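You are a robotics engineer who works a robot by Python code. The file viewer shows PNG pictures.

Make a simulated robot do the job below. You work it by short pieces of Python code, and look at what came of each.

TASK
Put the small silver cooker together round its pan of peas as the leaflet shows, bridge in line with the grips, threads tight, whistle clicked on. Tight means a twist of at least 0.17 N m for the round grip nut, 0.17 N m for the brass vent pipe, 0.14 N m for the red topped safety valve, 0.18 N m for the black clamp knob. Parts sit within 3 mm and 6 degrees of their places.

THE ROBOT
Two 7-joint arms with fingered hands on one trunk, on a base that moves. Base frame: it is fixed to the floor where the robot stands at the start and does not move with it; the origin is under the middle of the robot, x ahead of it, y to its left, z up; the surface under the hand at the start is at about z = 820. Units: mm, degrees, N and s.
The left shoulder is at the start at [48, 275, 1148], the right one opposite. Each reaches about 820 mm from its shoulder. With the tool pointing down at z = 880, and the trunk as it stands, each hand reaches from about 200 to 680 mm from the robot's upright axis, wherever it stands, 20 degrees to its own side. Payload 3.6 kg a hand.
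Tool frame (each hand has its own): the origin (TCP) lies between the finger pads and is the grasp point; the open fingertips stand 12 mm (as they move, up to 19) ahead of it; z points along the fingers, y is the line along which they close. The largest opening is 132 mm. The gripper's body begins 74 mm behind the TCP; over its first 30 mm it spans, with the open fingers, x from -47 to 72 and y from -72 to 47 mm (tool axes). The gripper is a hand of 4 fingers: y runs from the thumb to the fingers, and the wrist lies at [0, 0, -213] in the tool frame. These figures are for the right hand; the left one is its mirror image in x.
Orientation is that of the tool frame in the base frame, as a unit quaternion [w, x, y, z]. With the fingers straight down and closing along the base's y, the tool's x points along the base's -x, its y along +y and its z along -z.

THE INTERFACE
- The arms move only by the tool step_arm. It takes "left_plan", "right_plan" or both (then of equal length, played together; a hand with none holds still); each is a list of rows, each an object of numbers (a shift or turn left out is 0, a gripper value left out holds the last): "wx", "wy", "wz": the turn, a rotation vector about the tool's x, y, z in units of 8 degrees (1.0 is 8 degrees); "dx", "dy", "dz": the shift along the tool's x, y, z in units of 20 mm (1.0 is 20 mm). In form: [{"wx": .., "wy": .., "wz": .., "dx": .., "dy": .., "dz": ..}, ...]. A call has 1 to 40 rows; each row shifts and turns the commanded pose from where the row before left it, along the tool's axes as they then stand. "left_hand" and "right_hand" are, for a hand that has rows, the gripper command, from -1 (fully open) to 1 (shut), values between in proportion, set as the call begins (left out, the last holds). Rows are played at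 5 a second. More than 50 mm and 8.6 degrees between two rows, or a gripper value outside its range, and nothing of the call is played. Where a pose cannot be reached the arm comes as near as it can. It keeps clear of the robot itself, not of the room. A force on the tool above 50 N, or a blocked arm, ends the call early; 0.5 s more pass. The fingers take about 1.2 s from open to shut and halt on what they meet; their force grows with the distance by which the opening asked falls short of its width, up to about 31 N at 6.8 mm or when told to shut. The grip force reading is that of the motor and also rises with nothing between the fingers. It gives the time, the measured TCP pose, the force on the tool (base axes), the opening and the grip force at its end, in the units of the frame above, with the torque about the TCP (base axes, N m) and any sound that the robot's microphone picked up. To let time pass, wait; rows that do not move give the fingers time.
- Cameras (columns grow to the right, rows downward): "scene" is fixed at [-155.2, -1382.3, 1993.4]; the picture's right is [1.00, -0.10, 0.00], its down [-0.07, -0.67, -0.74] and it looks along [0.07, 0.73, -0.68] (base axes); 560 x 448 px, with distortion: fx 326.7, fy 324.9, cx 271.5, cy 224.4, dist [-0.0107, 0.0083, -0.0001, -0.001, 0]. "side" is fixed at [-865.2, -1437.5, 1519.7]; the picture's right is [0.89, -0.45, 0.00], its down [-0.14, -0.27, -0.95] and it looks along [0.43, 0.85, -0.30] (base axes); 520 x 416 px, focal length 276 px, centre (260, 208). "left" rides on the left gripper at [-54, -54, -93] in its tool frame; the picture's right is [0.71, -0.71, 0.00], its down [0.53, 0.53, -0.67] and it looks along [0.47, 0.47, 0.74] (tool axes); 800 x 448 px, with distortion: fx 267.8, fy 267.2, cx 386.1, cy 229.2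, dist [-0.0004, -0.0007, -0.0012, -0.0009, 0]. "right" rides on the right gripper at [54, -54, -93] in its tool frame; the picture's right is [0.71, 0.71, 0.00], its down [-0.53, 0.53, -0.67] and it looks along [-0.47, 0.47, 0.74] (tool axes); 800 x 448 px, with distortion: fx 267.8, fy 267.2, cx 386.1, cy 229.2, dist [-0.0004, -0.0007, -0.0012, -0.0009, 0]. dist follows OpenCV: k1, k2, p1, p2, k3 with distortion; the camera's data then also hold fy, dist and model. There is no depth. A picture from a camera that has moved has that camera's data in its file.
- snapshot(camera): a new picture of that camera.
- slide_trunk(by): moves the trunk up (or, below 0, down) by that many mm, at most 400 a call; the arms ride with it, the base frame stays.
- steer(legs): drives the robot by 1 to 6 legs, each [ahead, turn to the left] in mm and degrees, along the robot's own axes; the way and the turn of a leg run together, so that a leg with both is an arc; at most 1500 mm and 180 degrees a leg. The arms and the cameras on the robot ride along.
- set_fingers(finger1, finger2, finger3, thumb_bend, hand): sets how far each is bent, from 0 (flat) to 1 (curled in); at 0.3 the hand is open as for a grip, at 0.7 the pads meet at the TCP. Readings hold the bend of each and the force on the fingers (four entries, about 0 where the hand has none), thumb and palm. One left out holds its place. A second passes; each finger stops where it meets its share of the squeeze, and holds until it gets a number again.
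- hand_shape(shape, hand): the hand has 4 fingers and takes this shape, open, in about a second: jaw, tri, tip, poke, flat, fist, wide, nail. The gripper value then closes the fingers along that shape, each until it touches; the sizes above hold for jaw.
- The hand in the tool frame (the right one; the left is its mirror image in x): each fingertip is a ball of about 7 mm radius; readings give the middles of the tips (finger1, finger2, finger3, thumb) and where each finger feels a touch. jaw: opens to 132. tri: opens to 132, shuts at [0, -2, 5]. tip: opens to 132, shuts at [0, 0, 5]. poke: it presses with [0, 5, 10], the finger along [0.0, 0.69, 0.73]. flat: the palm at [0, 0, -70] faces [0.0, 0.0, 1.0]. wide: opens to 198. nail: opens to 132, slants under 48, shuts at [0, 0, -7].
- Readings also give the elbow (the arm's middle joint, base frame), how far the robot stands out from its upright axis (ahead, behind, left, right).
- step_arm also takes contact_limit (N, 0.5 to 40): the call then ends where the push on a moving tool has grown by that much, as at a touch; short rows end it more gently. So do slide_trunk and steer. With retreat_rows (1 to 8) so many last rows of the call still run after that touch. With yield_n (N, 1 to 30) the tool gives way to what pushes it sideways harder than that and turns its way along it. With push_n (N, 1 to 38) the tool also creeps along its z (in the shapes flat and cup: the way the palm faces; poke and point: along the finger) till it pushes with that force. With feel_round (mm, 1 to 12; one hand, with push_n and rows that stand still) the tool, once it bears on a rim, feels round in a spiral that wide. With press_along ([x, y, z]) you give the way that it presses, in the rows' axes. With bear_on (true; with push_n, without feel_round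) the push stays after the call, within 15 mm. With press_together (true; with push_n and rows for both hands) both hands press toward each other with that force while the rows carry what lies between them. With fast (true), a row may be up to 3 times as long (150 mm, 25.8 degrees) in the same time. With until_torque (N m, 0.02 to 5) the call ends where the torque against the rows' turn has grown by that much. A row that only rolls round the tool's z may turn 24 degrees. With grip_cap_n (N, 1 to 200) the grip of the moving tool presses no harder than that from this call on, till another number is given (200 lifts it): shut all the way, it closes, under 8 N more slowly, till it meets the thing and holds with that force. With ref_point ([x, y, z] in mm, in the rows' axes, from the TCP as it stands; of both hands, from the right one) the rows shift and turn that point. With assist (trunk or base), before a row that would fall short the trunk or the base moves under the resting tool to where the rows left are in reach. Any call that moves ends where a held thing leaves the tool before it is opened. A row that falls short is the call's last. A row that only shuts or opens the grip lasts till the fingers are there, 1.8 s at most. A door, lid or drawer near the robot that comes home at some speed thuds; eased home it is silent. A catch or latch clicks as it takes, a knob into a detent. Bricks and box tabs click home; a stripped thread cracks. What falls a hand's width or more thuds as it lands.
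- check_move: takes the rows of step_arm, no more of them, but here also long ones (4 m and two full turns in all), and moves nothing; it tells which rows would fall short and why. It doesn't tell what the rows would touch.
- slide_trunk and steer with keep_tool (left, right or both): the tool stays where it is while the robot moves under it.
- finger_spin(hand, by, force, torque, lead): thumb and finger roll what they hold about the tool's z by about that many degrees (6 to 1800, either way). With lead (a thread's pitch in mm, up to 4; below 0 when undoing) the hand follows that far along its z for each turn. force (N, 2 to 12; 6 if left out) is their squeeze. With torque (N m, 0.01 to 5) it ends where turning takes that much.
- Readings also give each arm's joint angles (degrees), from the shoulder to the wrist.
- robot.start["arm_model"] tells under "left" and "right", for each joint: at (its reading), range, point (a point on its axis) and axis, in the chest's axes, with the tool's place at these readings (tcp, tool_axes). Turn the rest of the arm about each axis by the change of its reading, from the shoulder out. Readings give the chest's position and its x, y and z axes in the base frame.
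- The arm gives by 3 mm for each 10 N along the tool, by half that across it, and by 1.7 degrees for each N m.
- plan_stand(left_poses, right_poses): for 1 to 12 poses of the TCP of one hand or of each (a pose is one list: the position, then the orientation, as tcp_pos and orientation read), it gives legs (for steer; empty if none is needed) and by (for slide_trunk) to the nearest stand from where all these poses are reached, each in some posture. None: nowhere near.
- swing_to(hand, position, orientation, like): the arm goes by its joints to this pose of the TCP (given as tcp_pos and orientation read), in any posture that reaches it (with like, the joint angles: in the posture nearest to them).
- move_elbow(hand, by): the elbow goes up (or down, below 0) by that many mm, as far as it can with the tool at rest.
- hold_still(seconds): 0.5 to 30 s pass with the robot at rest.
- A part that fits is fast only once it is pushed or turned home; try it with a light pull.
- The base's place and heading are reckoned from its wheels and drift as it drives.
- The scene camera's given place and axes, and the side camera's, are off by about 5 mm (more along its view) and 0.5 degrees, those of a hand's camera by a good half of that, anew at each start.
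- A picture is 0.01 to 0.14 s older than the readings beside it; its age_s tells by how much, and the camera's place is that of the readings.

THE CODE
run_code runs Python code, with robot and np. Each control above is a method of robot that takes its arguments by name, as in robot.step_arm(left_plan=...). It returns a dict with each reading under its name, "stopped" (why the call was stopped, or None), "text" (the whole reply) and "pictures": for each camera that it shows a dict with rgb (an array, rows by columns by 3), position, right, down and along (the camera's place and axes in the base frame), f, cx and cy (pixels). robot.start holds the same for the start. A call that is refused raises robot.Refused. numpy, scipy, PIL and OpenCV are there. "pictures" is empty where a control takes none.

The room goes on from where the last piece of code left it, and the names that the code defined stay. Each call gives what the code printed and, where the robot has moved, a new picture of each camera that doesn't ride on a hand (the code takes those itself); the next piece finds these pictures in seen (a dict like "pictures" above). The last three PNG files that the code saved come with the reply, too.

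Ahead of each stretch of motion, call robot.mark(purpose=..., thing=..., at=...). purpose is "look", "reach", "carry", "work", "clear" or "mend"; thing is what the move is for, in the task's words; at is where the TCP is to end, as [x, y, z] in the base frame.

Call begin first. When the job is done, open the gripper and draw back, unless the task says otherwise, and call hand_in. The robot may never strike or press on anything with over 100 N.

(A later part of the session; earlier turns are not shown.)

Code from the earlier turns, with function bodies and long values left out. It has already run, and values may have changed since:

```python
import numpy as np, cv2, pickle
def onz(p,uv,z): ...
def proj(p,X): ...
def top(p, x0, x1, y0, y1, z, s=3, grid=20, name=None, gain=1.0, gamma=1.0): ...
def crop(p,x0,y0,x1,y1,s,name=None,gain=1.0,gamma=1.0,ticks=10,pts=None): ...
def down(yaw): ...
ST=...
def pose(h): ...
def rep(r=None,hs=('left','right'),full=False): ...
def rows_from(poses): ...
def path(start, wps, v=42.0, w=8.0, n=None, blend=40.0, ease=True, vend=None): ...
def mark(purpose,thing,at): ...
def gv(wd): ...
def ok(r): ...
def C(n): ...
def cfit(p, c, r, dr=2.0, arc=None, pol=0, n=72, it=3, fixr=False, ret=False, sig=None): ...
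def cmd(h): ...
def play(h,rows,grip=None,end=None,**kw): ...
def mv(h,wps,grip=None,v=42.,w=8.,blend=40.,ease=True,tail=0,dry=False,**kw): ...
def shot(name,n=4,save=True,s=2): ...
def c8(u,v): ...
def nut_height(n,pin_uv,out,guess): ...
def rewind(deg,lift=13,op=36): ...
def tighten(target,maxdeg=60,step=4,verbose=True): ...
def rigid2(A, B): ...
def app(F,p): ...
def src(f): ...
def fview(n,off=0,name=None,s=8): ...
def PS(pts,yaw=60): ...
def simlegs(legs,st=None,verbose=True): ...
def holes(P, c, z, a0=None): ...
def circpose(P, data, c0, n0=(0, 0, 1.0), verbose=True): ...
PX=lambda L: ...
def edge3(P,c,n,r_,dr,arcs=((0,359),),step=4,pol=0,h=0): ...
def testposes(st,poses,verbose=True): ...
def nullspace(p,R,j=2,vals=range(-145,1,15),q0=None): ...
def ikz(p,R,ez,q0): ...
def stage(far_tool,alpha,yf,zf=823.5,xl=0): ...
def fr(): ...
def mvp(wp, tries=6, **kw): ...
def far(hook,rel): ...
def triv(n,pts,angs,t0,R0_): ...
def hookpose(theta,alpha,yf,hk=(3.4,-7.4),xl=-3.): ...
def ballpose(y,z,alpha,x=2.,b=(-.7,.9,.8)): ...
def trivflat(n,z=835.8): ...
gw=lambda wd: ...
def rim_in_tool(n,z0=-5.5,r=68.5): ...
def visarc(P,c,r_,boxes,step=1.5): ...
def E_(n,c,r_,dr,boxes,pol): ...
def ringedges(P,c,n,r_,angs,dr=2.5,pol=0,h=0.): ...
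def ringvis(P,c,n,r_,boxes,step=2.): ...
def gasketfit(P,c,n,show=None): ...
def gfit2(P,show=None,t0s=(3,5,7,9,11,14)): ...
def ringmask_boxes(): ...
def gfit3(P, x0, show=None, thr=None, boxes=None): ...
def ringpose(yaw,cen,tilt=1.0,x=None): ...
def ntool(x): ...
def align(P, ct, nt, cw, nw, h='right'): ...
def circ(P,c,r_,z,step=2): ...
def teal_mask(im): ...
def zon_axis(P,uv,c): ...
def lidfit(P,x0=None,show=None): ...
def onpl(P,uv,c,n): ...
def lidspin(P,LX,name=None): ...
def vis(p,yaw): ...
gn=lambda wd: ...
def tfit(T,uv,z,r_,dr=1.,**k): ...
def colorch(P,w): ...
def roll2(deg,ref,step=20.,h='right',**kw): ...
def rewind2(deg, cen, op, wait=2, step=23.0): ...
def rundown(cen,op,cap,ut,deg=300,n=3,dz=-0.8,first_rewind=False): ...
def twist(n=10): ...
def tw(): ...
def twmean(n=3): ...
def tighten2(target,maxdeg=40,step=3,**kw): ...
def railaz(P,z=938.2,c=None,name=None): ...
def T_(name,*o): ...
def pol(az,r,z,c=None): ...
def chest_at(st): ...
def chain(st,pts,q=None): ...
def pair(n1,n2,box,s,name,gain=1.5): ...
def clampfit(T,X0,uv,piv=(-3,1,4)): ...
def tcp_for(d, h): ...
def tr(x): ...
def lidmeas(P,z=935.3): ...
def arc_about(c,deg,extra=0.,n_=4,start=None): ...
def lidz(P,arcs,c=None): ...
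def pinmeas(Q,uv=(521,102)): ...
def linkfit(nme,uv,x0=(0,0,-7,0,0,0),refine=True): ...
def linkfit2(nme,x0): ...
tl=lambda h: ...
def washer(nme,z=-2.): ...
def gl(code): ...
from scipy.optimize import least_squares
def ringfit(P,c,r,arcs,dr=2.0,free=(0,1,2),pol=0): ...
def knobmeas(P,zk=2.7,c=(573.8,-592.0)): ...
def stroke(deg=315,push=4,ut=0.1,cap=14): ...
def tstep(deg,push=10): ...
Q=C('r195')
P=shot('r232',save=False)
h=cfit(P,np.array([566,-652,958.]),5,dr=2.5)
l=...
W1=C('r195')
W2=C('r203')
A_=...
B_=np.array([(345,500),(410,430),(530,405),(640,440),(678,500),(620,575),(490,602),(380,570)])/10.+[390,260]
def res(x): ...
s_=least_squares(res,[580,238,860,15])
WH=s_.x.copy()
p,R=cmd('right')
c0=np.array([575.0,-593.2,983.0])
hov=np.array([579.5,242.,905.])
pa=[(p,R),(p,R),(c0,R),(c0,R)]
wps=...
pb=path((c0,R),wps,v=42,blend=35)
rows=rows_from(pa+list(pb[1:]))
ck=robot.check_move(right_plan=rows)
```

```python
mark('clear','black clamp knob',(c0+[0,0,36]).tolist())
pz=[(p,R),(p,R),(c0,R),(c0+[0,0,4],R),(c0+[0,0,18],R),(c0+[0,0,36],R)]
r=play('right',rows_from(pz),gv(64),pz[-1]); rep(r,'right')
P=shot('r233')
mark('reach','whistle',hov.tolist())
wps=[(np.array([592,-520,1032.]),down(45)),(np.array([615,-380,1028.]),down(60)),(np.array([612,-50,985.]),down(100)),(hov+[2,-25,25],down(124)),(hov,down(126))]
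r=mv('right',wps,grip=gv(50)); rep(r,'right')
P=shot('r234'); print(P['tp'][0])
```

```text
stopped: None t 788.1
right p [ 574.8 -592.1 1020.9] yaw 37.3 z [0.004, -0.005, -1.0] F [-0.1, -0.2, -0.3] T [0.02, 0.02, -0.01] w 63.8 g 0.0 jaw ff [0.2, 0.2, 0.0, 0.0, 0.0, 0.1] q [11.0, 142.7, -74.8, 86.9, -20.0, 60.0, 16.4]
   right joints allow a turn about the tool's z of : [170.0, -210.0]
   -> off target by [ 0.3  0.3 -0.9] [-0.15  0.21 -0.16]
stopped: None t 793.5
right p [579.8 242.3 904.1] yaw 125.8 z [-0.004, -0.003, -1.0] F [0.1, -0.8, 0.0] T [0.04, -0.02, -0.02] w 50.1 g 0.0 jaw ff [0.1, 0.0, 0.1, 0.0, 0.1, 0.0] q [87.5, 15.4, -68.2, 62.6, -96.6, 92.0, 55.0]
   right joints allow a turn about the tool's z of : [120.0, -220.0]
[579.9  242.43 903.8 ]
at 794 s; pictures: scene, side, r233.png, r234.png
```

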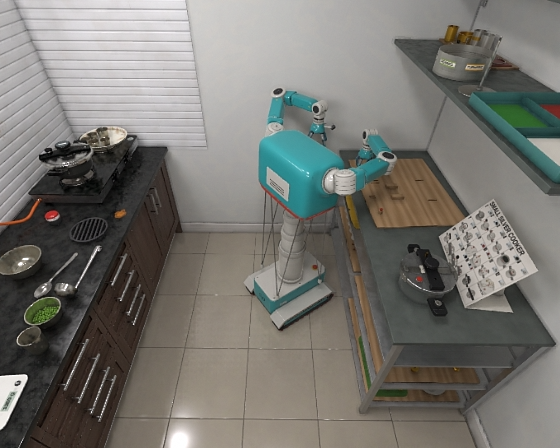

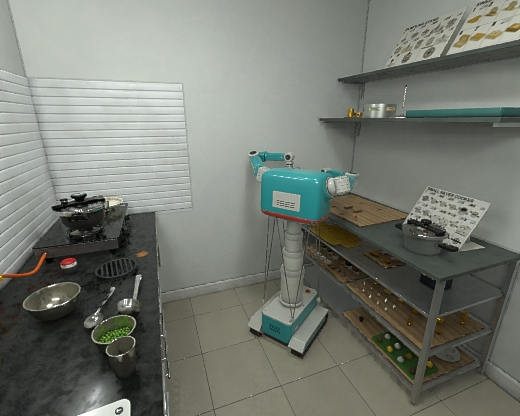

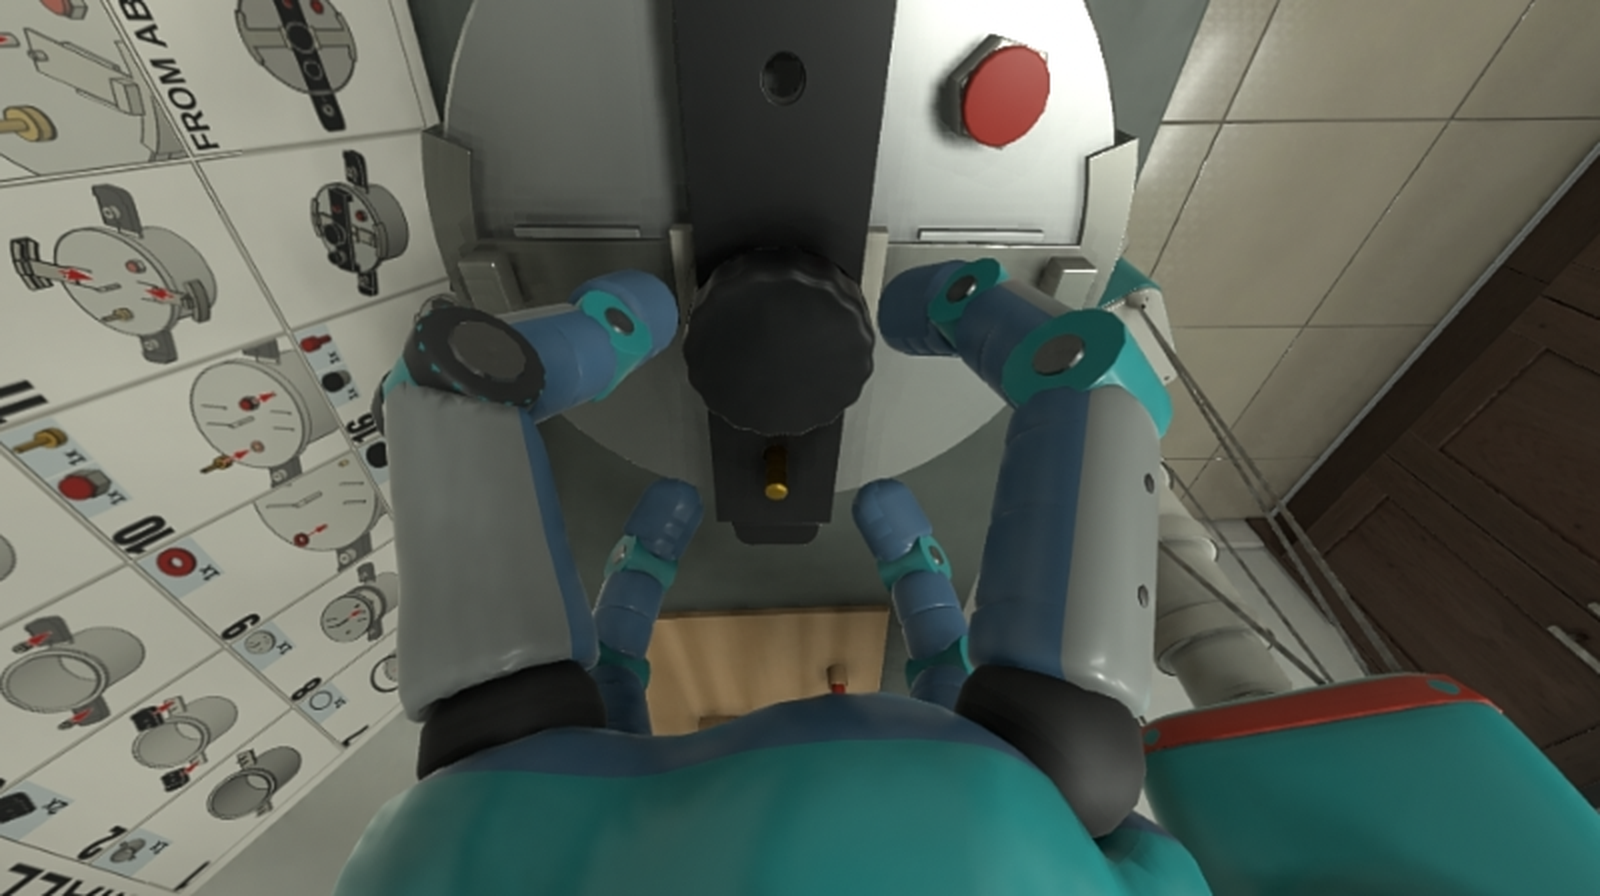

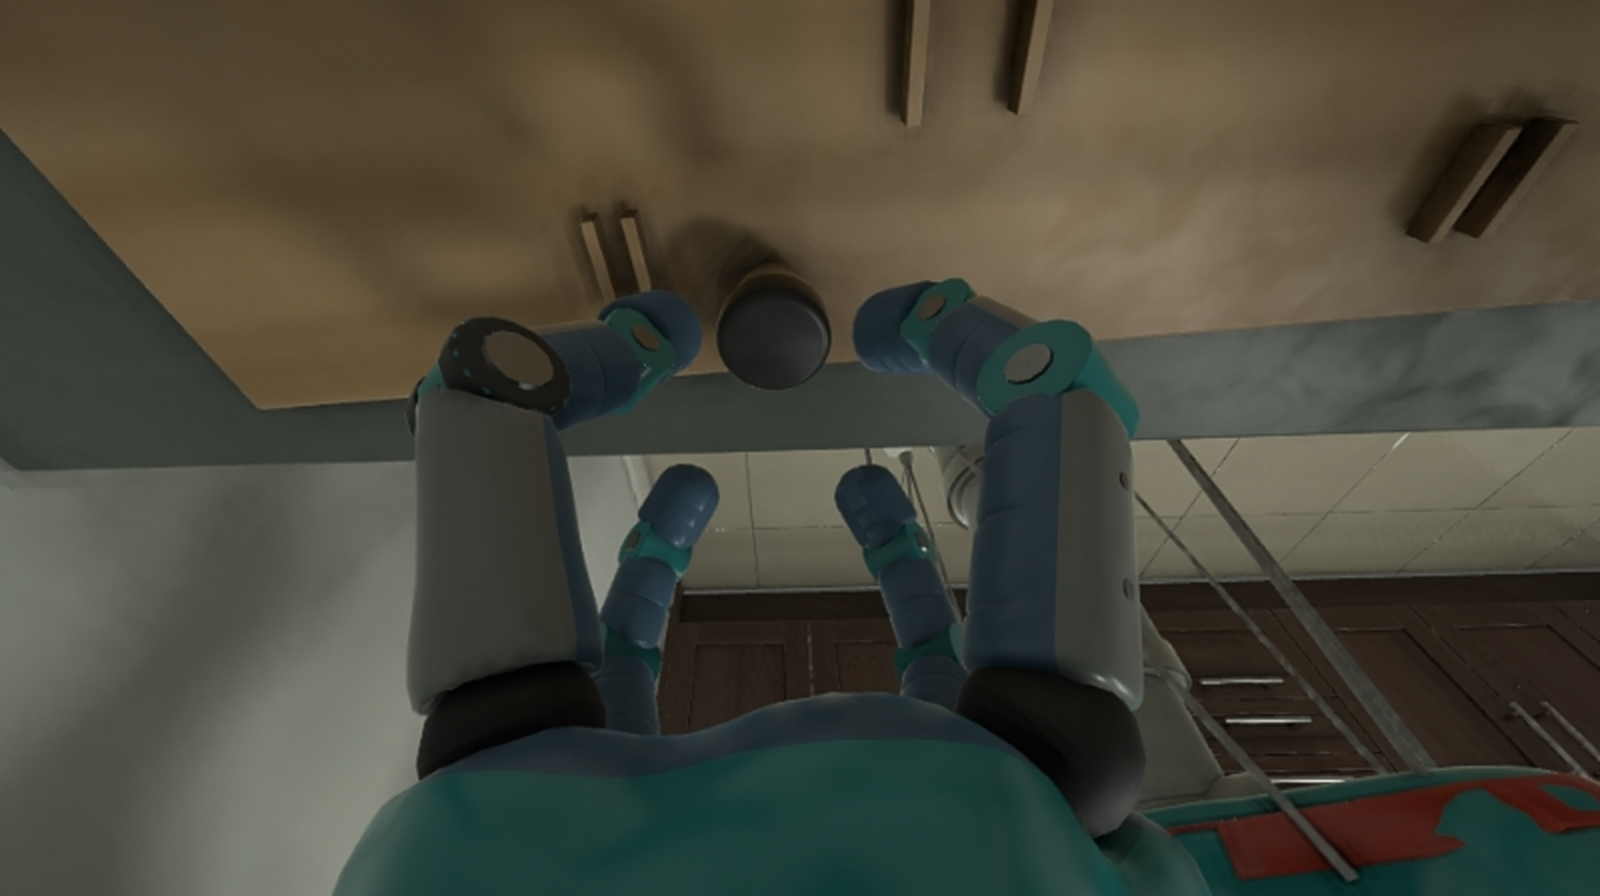

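```python
crop(P,345,120,430,205,11,name='c1.png',gain=2.4,gamma=0.8)
for z in (858.5,860.5,862.5):
    print(z,cfit(P,np.array([578,243.,z]),16,dr=2.5,arc=(80,260)))
top(P,550,610,212,272,860.5,s=14,grid=5,name='c2.png',gain=2.4)
```

```text
858.5 {'c': array([578.66, 243.2 , 858.5 ]), 'r': 16.618817891002077, 'med': 0.1313790543501696, 'n': 72, 'uv': array([386.64, 170.93])}
860.5 {'c': array([579.8 , 243.02, 860.5 ]), 'r': 16.37980979554079, 'med': 0.12907455087459851, 'n': 72, 'uv': array([386.64, 170.93])}
862.5 {'c': array([580.93, 242.84, 862.5 ]), 'r': 16.141096635435353, 'med': 0.127213540281657, 'n': 72, 'uv': array([386.64, 170.93])}
at 794 s; pictures: c1.png, c2.png
```

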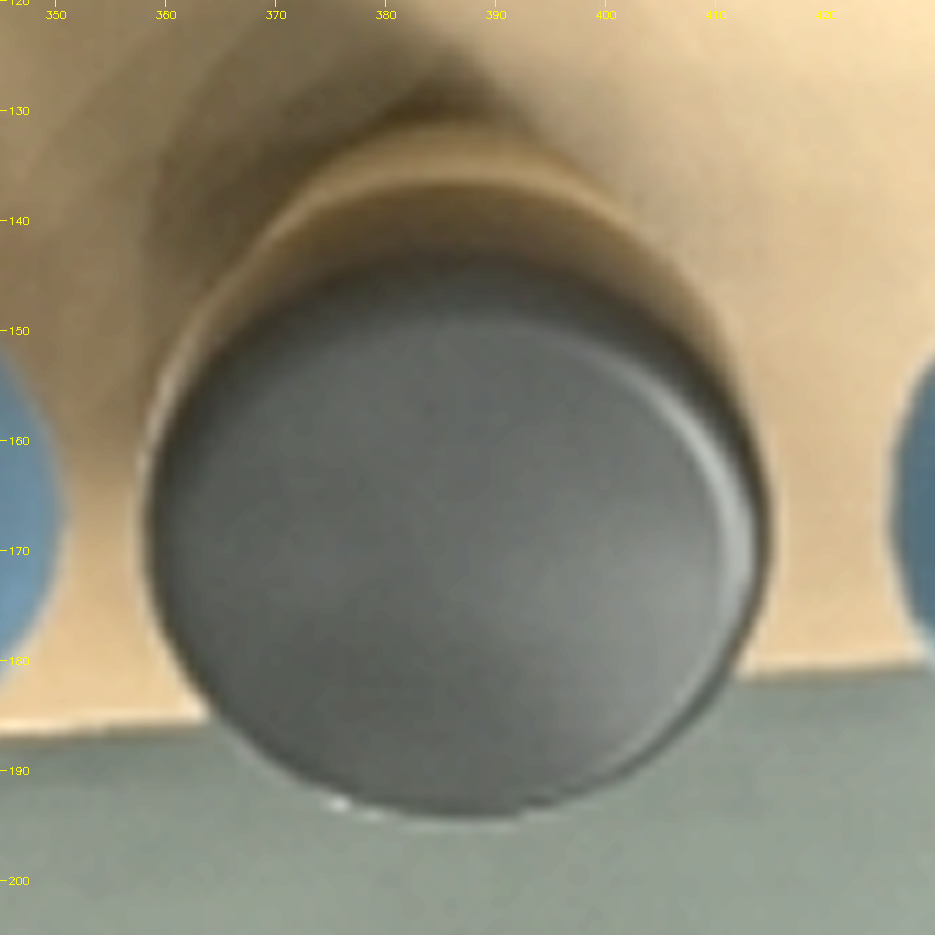

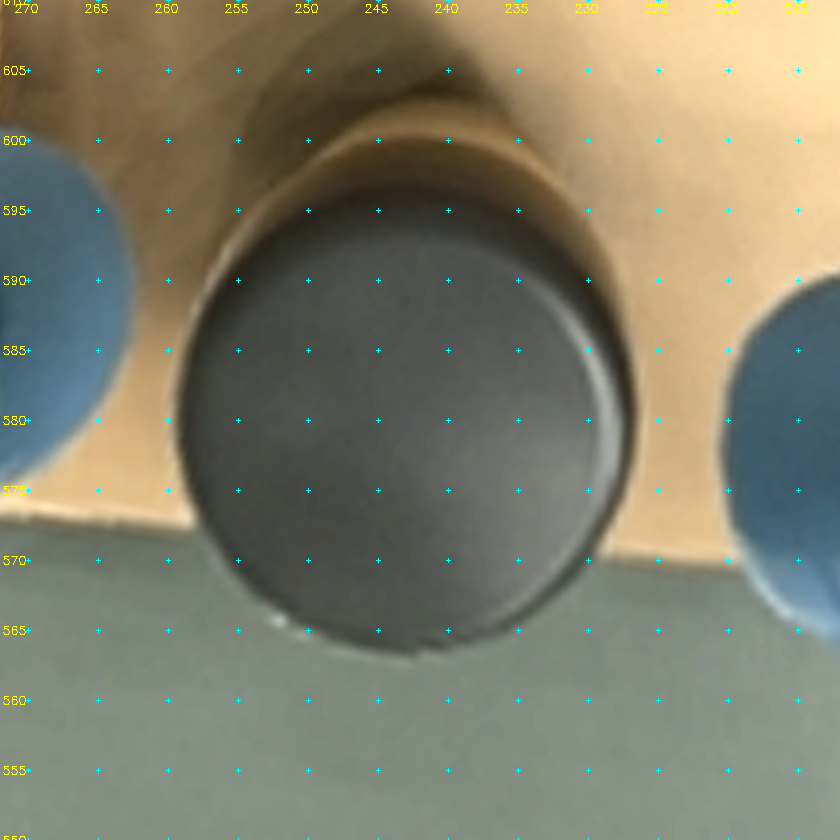

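```python
off=cmd('right')[0]-P['tp'][0]; print(off)
tgt=np.array([579.4,243.0,858.8])
mark('reach','whistle',tgt.tolist())
r=mv('right',[(tgt+off,down(126))],grip=gv(46),v=14,contact_limit=6); rep(r,'right')
P=shot('r235'); print(P['tp'][0])
print(cfit(P,np.array([579.4,243.,860]),16.4,dr=2.5,arc=(80,260)))
```

```text
[-0.4  -0.43  1.2 ]
   -> off target by [-1.1   1.63 -0.1 ] [-0.15  0.21 -0.26]
stopped: None t 795.8
right p [577.9 244.2 859.9] yaw 125.7 z [-0.004, -0.003, -1.0] F [-0.7, 0.0, -0.4] T [-0.02, -0.03, 0.01] w 45.6 g 0.0 jaw ff [0.0, 0.0, 0.0, 0.0, 0.0, 0.0] q [84.0, 13.5, -70.7, 60.9, -99.0, 87.9, 54.4]
   right joints allow a turn about the tool's z of : [120.0, -220.0]
[578.61 243.73 859.39]
{'c': array([579.25, 243.11, 860.  ]), 'r': 16.30287121750408, 'med': 0.09772703702271812, 'n': 72, 'uv': array([389.32, 218.4 ])}
at 796 s; pictures: scene, side, r235.png
```

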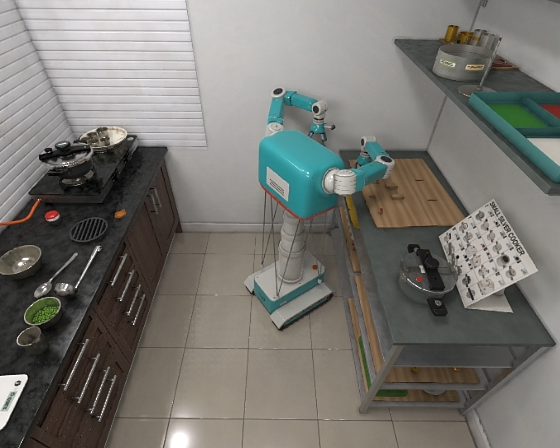

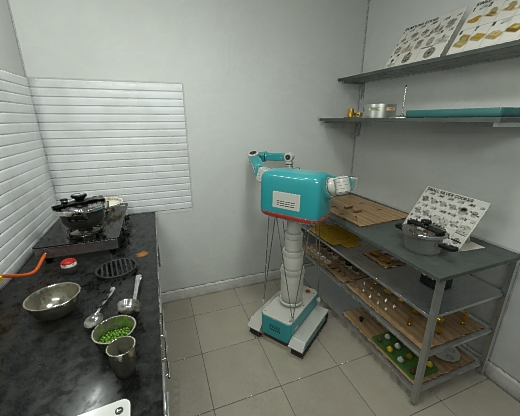

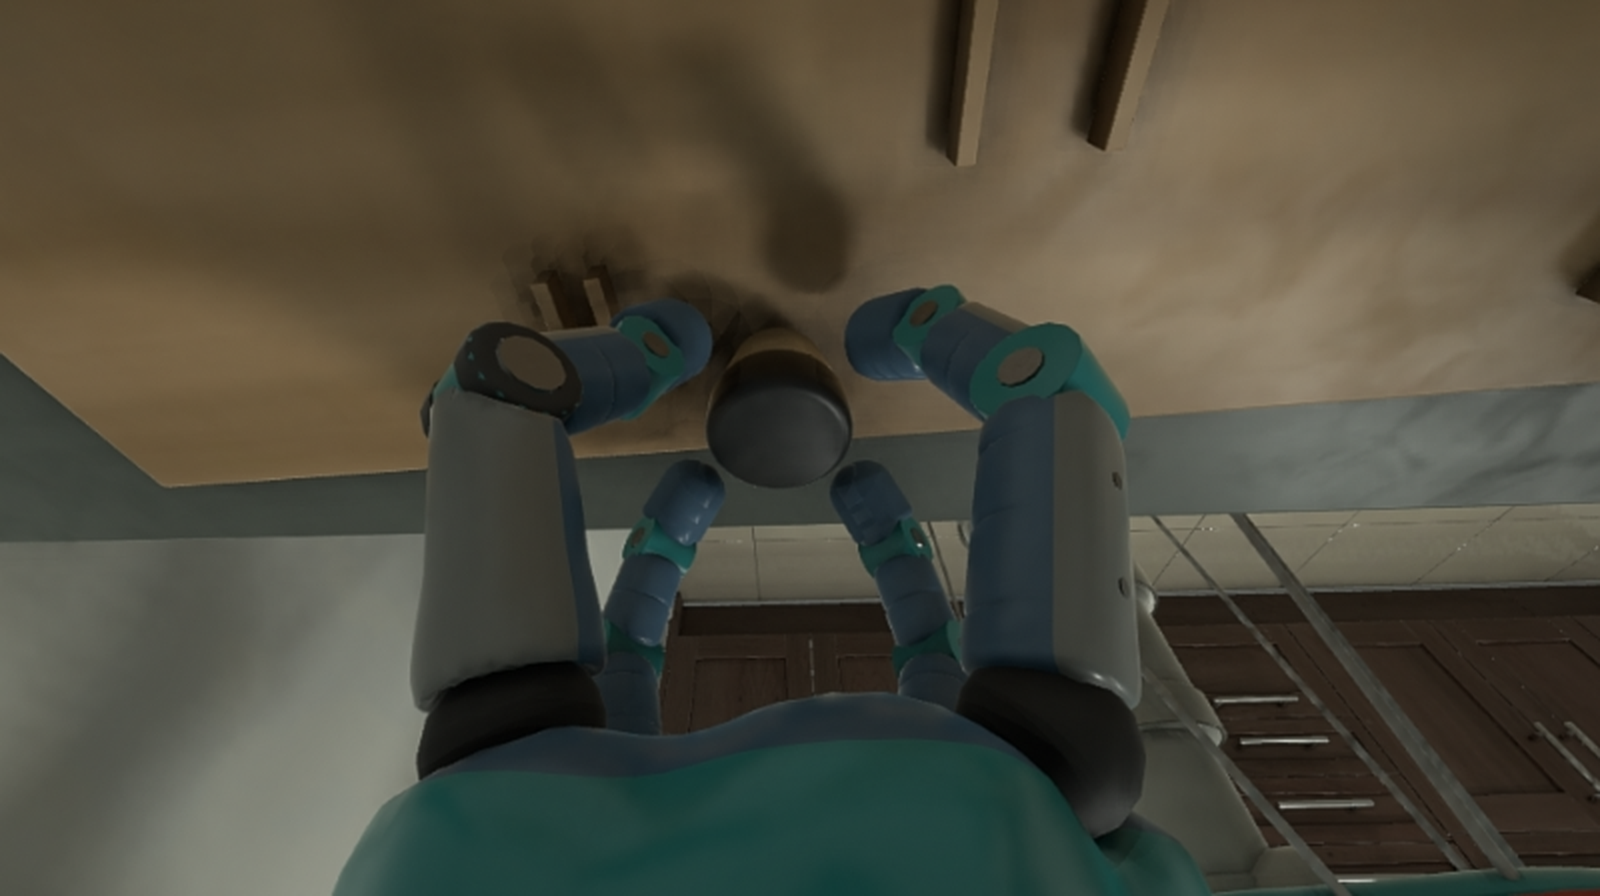

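```python
p,R=cmd('right'); d=np.array([0.6,-0.6,-0.3]); dt=R.T@d
r=play('right',[dict(dx=float(dt[0]/20),dy=float(dt[1]/20),dz=float(dt[2]/20))]+[dict(dx=0.)]*4,1,(p+d,R),grip_cap_n=16); rep(r,'right'); print(ST['right_fingertips'])
P=shot('r236'); tp,tR=P['tp']; print(tp)
print(cfit(P,np.array([579.4,243.,860]),16.4,dr=2,arc=(80,260)))
crop(P,335,150,445,260,9,name='c1.png',gain=2.4,gamma=0.8)
```

```text
stopped: None t 797.5
right p [578.  242.5 859.8] yaw 125.7 z [-0.004, -0.003, -1.0] F [-0.5, -0.2, 0.5] T [0.02, -0.02, 0.02] w 26.9 g 11.2 jaw ff [8.6, 9.9, 10.8, 0.0, 11.0, 0.0] q [83.9, 13.8, -70.7, 61.1, -98.9, 87.8, 54.3]
   left_mean force : [0.13, 0.41, -0.05]
   right_mean force : [0.29, 0.31, 0.48]
   right_touch : [[15.8, -0.3, 4.4], [0.3, 17.5, 4.9], [-16.1, -0.1, 6.0], [-0.3, -15.6, 6.0]]
   right joints allow a turn about the tool's z of : [120.0, -220.0]
[[19.6, 0.6, 4.6], [0.8, 22.4, 5.0], [-19.7, -0.2, 5.2], [0.0, -18.7, 5.3]]
[579.46 242.64 859.72]
{'c': array([577.14, 241.98, 860.  ]), 'r': 15.11224766142182, 'med': 0.10328405141685604, 'n': 72, 'uv': array([390.39, 222.78])}
at 798 s; pictures: scene, side, r236.png, c1.png
```

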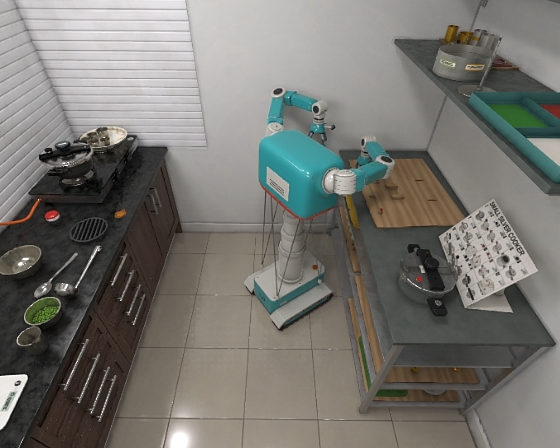

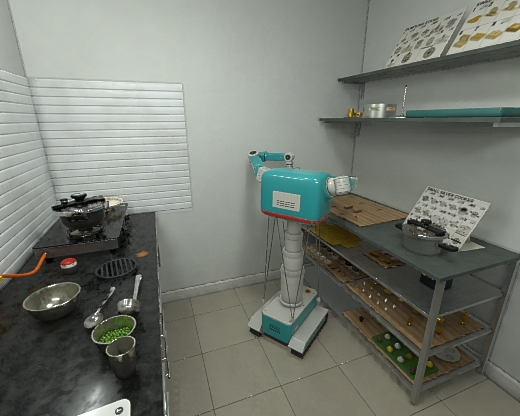

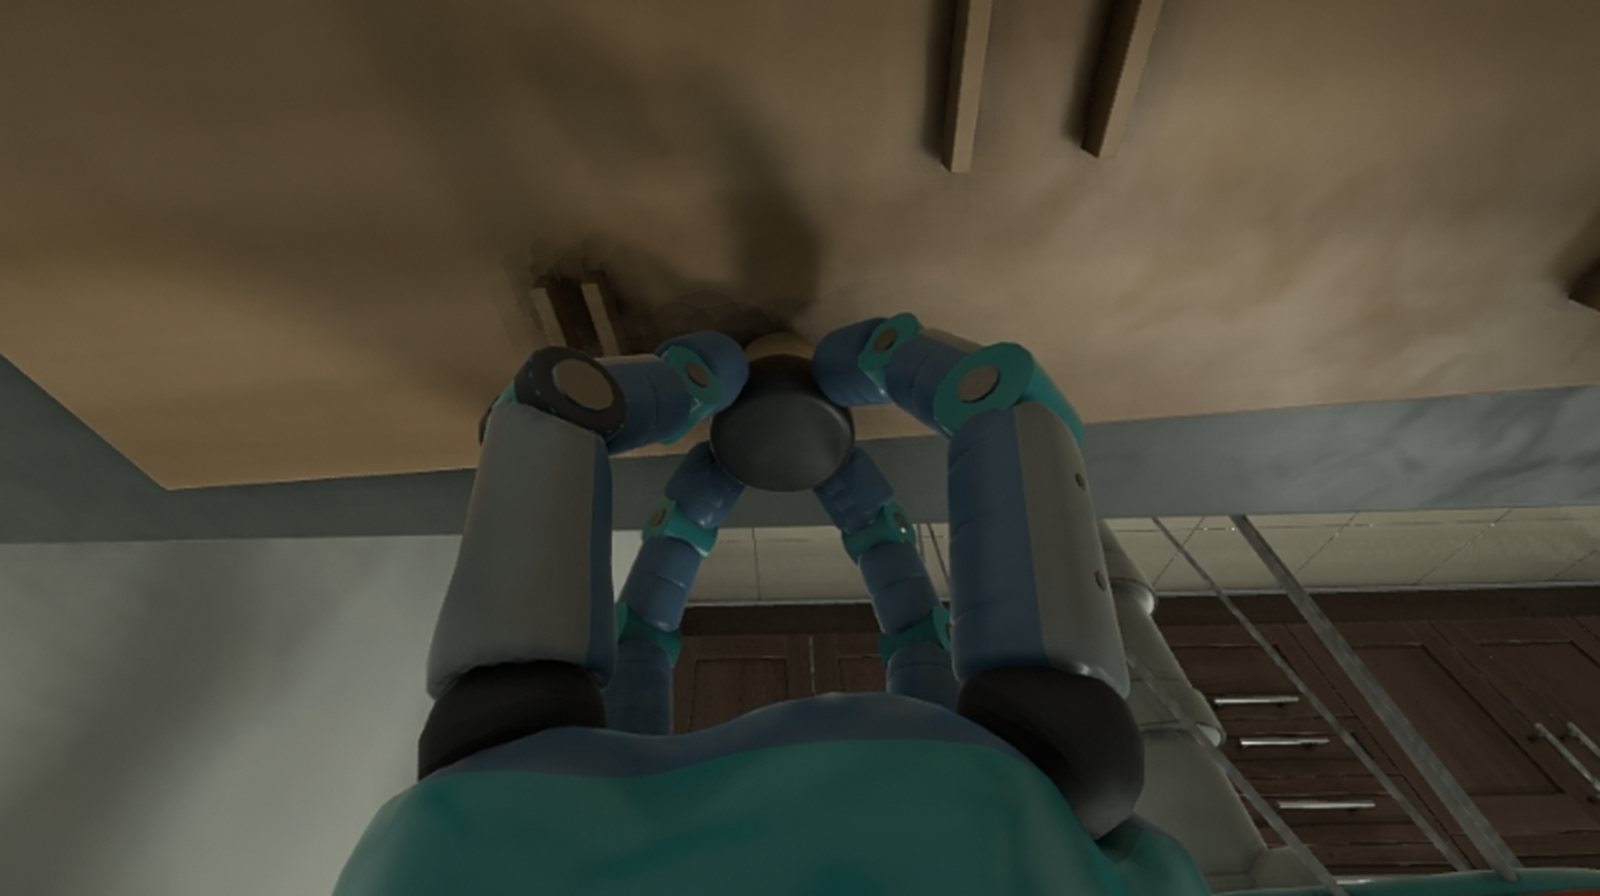

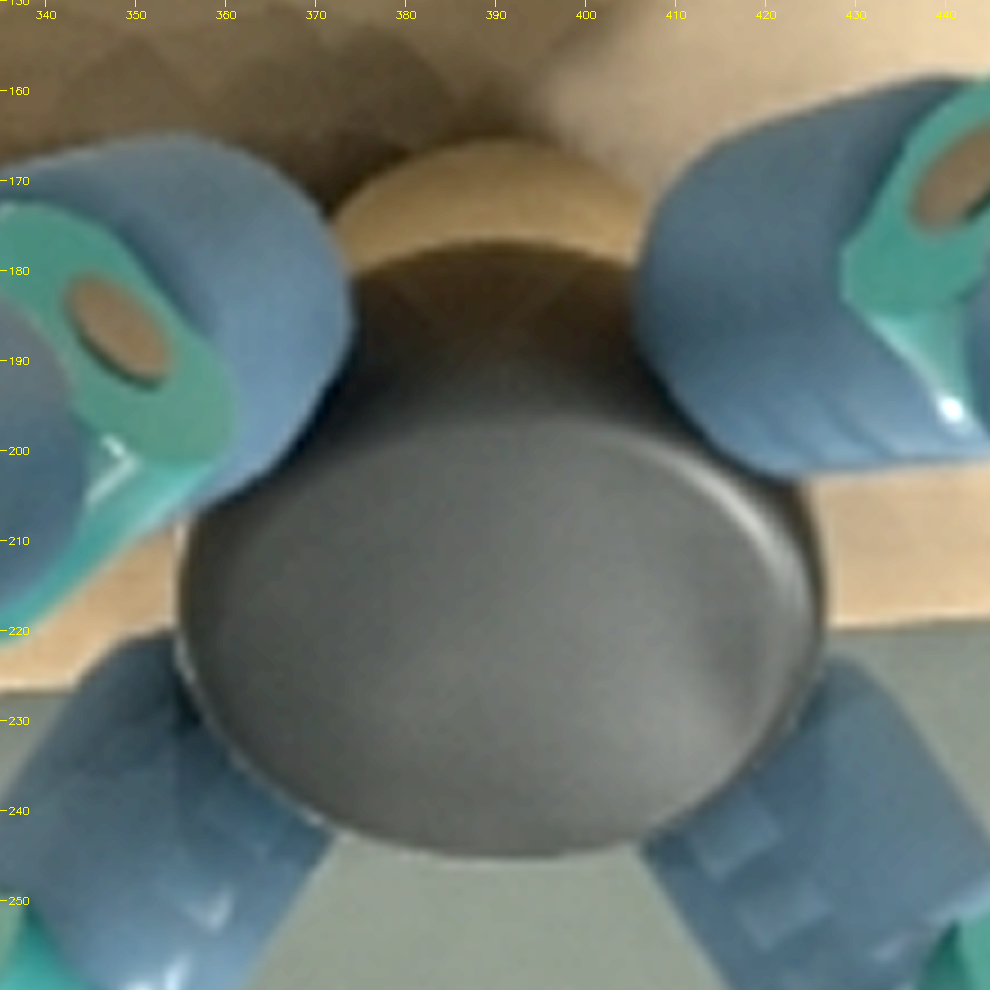

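```python
p,R=cmd('right')
tgt=np.array([584.2,-532.6,1036.])
mark('carry','whistle',tgt.tolist())
wa=[(p+[0,0,20],R)]
pa=path((p,R),wa,v=8,ease=False)
wps=[(p+[3,-8,75],down(126)),(np.array([612,-50,1005.]),down(126)),(np.array([612,-380,1045.]),down(126)),(tgt+[0,0,4],down(126.3))]
pb=path(wa[-1],wps,v=38,blend=35)
rows=rows_from(list(pa)+list(pb[1:]))
ck=robot.check_move(right_plan=rows); print(len(rows),ck['text'][:200])
assert ok(ck)
r=play('right',rows,None,wps[-1]); rep(r,'right'); print(ST['right_fingertips'])
P=shot('r237'); print(P['tp'][0])
crop(P,335,110,445,260,8,name='c1.png',gain=1.8,gamma=0.8)
```

```text
27 every row is in reach
right fingertips at the last pose, as now bent (base frame): [[597.0, -549.0, 1035.0], [567.0, -546.0, 1035.0], [573.0, -516.0, 1035.0], [600.0, -521.0, 1035.0]]
stopped: None t 803.4
right p [ 586.2 -532.2 1040.4] yaw 126.0 z [-0.001, 0.003, -1.0] F [0.4, 0.0, -0.5] T [0.0, -0.02, 0.0] w 27.3 g 16.1 jaw ff [14.1, 14.4, 15.2, 0.0, 15.8, 0.1] q [58.5, 140.3, -79.3, 96.8, -58.0, 78.9, -39.6]
   right_touch : [[17.2, -0.5, 4.9], [0.7, 18.0, 4.8], [-16.2, 0.1, 5.0], [-0.1, -14.9, 5.3]]
   right joints allow a turn about the tool's z of : [230.0, -140.0]
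[[19.6, 0.6, 4.6], [0.8, 22.4, 5.0], [-19.7, -0.2, 5.2], [-0.5, -17.7, 5.0]]
[ 585.91 -532.12 1039.4 ]
at 803 s; pictures: scene, side, r237.png, c1.png
```

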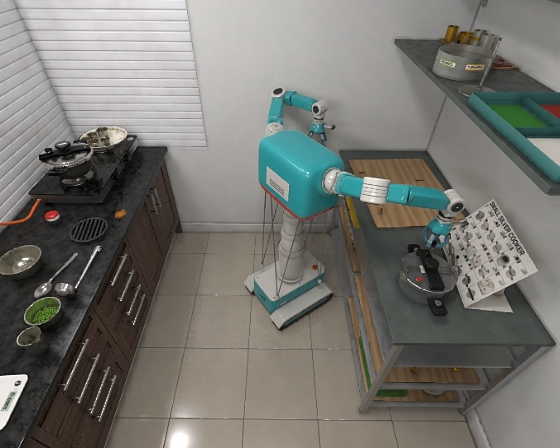

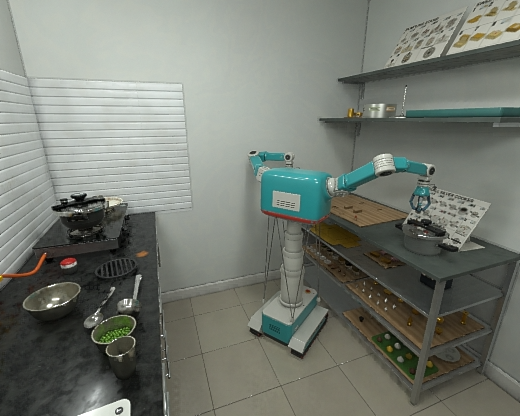

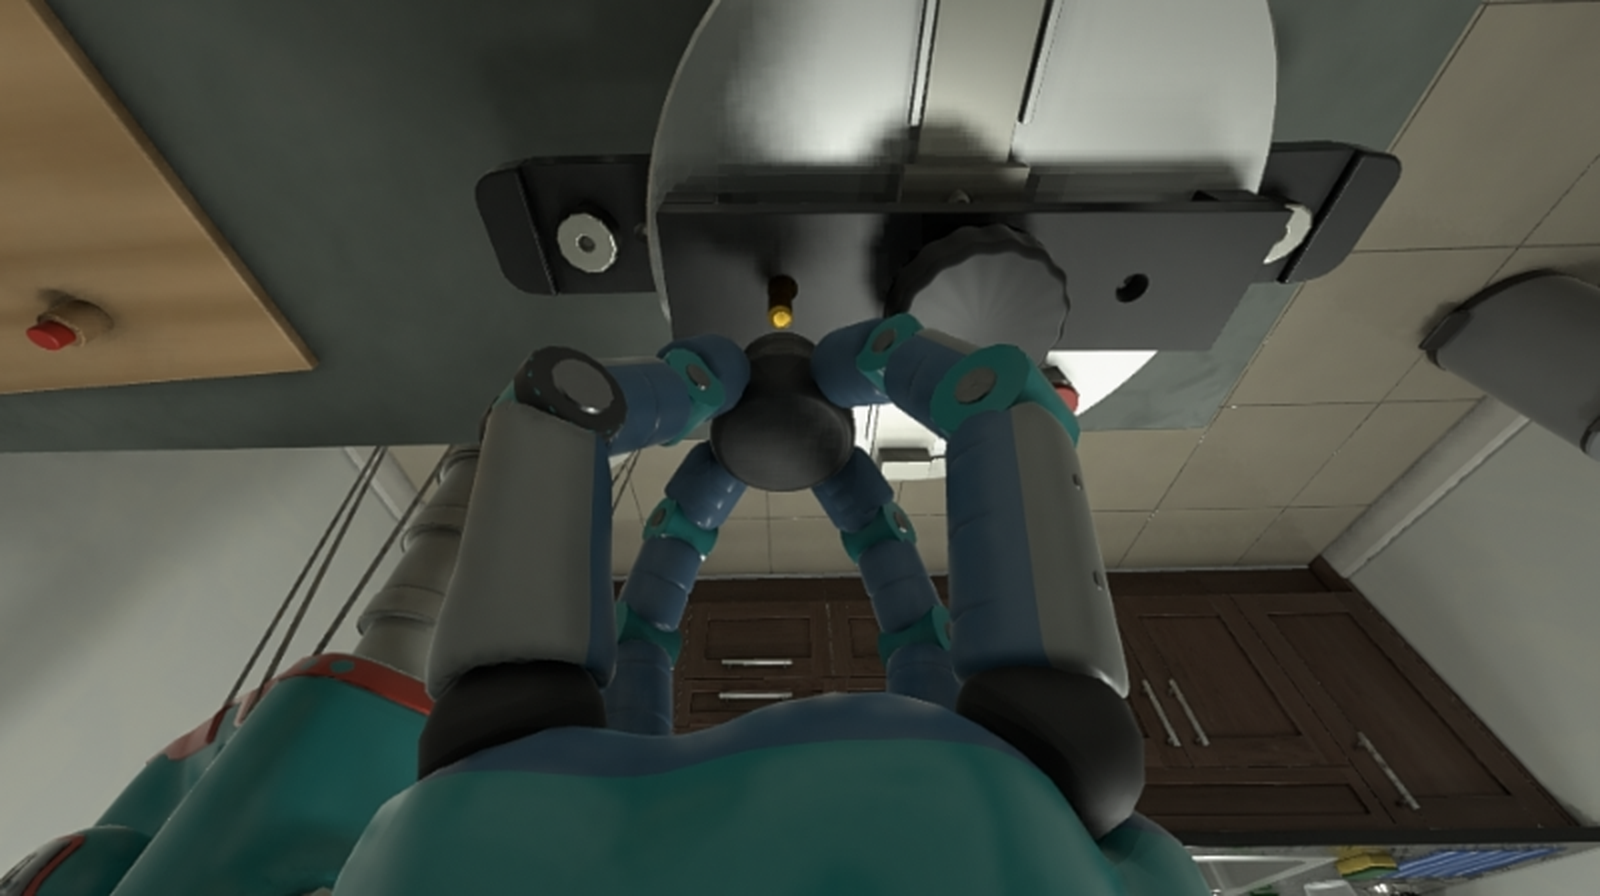

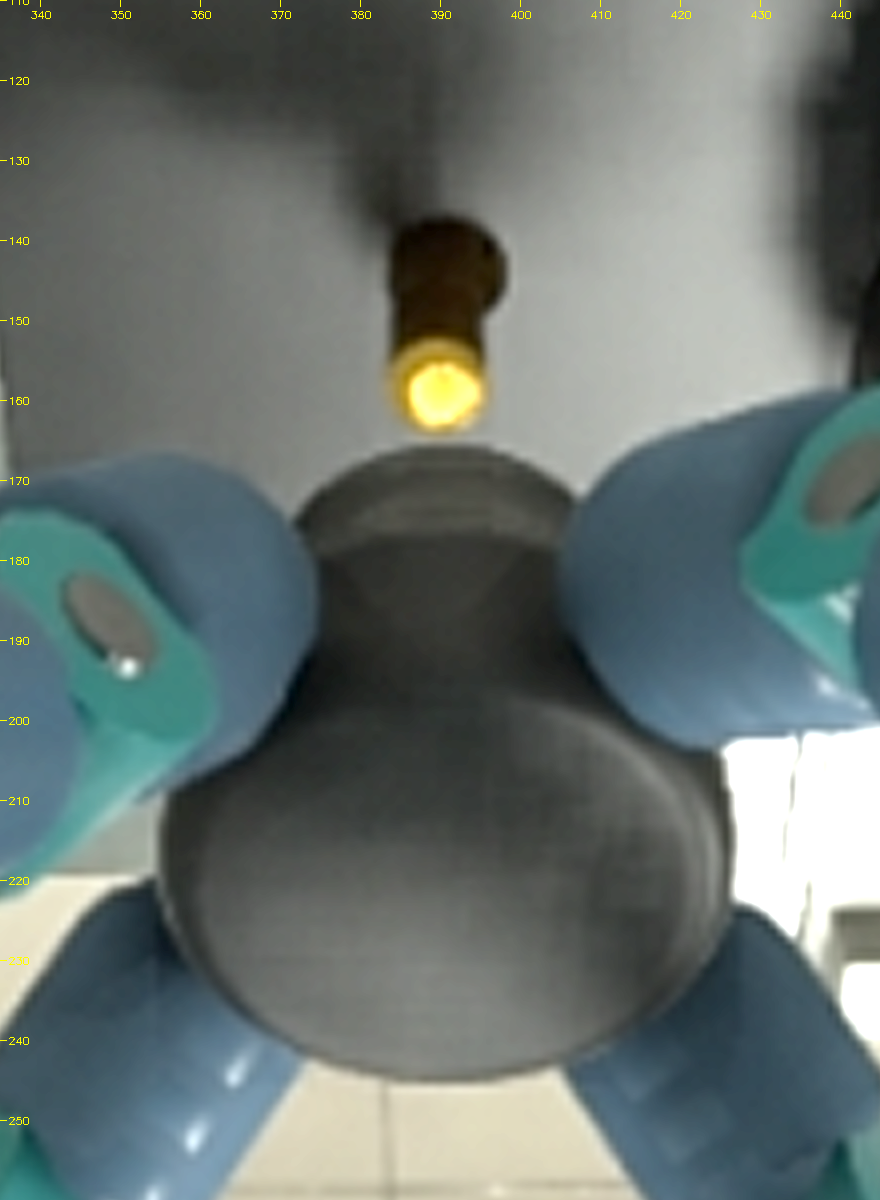

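```python
tp,tR=P['tp']
vt=np.array([440,395])/8.+[335,110]
Q=C('r233'); 
crop(Q,370,210,410,260,20,name='c2.png',gain=1.8)
print('vent on z979',onz(P,vt,979), onz(P,vt,978))
l=cfit(P,np.array([574.5,-592.5,935.1]),107.15,dr=2.5,arc=np.r_[np.linspace(25,78,30),np.linspace(-85,-42,25),np.linspace(228,243,10)]); print('lid',l)
hv=cfit(P,np.array([584,-533.5,958.]),5.2,dr=1.5,arc=np.r_[np.linspace(-100,-20,20)],fixr=True); print('hole v',hv)
h=cfit(P,np.array([565.3,-652.5,958.]),5.2,dr=1.5); print('hole pin',h)
nut=cfit(P,np.array([594,-455.5,912.]),12,dr=3); print('nut',nut)
wt=cfit(P,np.array([tp[0],tp[1],tp[2]+0.3]),16.4,dr=2,arc=np.r_[np.linspace(80,105,10),np.linspace(150,195,15),np.linspace(240,262,10)],pol=1); print('whistle top',wt)
wt=cfit(P,np.array([tp[0],tp[1],tp[2]+0.3]),16.4,dr=2,arc=np.r_[np.linspace(80,105,10),np.linspace(150,195,15),np.linspace(240,262,10)]); print('whistle top',wt)
top(P,490,690,-780,-400,958,s=4,grid=20,name='c1.png',gain=1.3)
top(P,560,610,-560,-505,tp[2]+0.3,s=16,grid=5,name='c3.png',gain=1.8)
```

```text
vent on z979 [ 583.98 -533.15  979.  ] [ 583.46 -533.08  978.  ]
lid {'c': array([ 575.29, -591.43,  935.1 ]), 'r': 107.58687468178425, 'med': 0.11581910222290048, 'n': 47, 'uv': array([468.27, 130.69])}
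hole v {'c': array([ 584.16, -533.98,  958.  ]), 'r': 5.2, 'med': 0.030123943927103713, 'n': 20, 'uv': array([390.91, 144.37])}
hole pin {'c': array([ 565.77, -652.09,  958.  ]), 'r': 5.096252185765072, 'med': 0.05957254195871009, 'n': 72, 'uv': array([565.5, 143.7])}
nut {'c': array([ 595.16, -455.26,  912.  ]), 'r': 11.654514347958813, 'med': 0.13824717253620733, 'n': 72, 'uv': array([293.05, 121.63])}
whistle top {'c': array([ 584.74, -533.46, 1039.7 ]), 'r': 16.261240479406364, 'med': 0.09484011141046267, 'n': 25, 'uv': array([391.47, 220.77])}
whistle top {'c': array([ 585.17, -533.22, 1039.7 ]), 'r': 16.65742294711009, 'med': 0.09729193049768448, 'n': 34, 'uv': array([390.82, 220.13])}
at 803 s; pictures: c2.png, c1.png, c3.png
```

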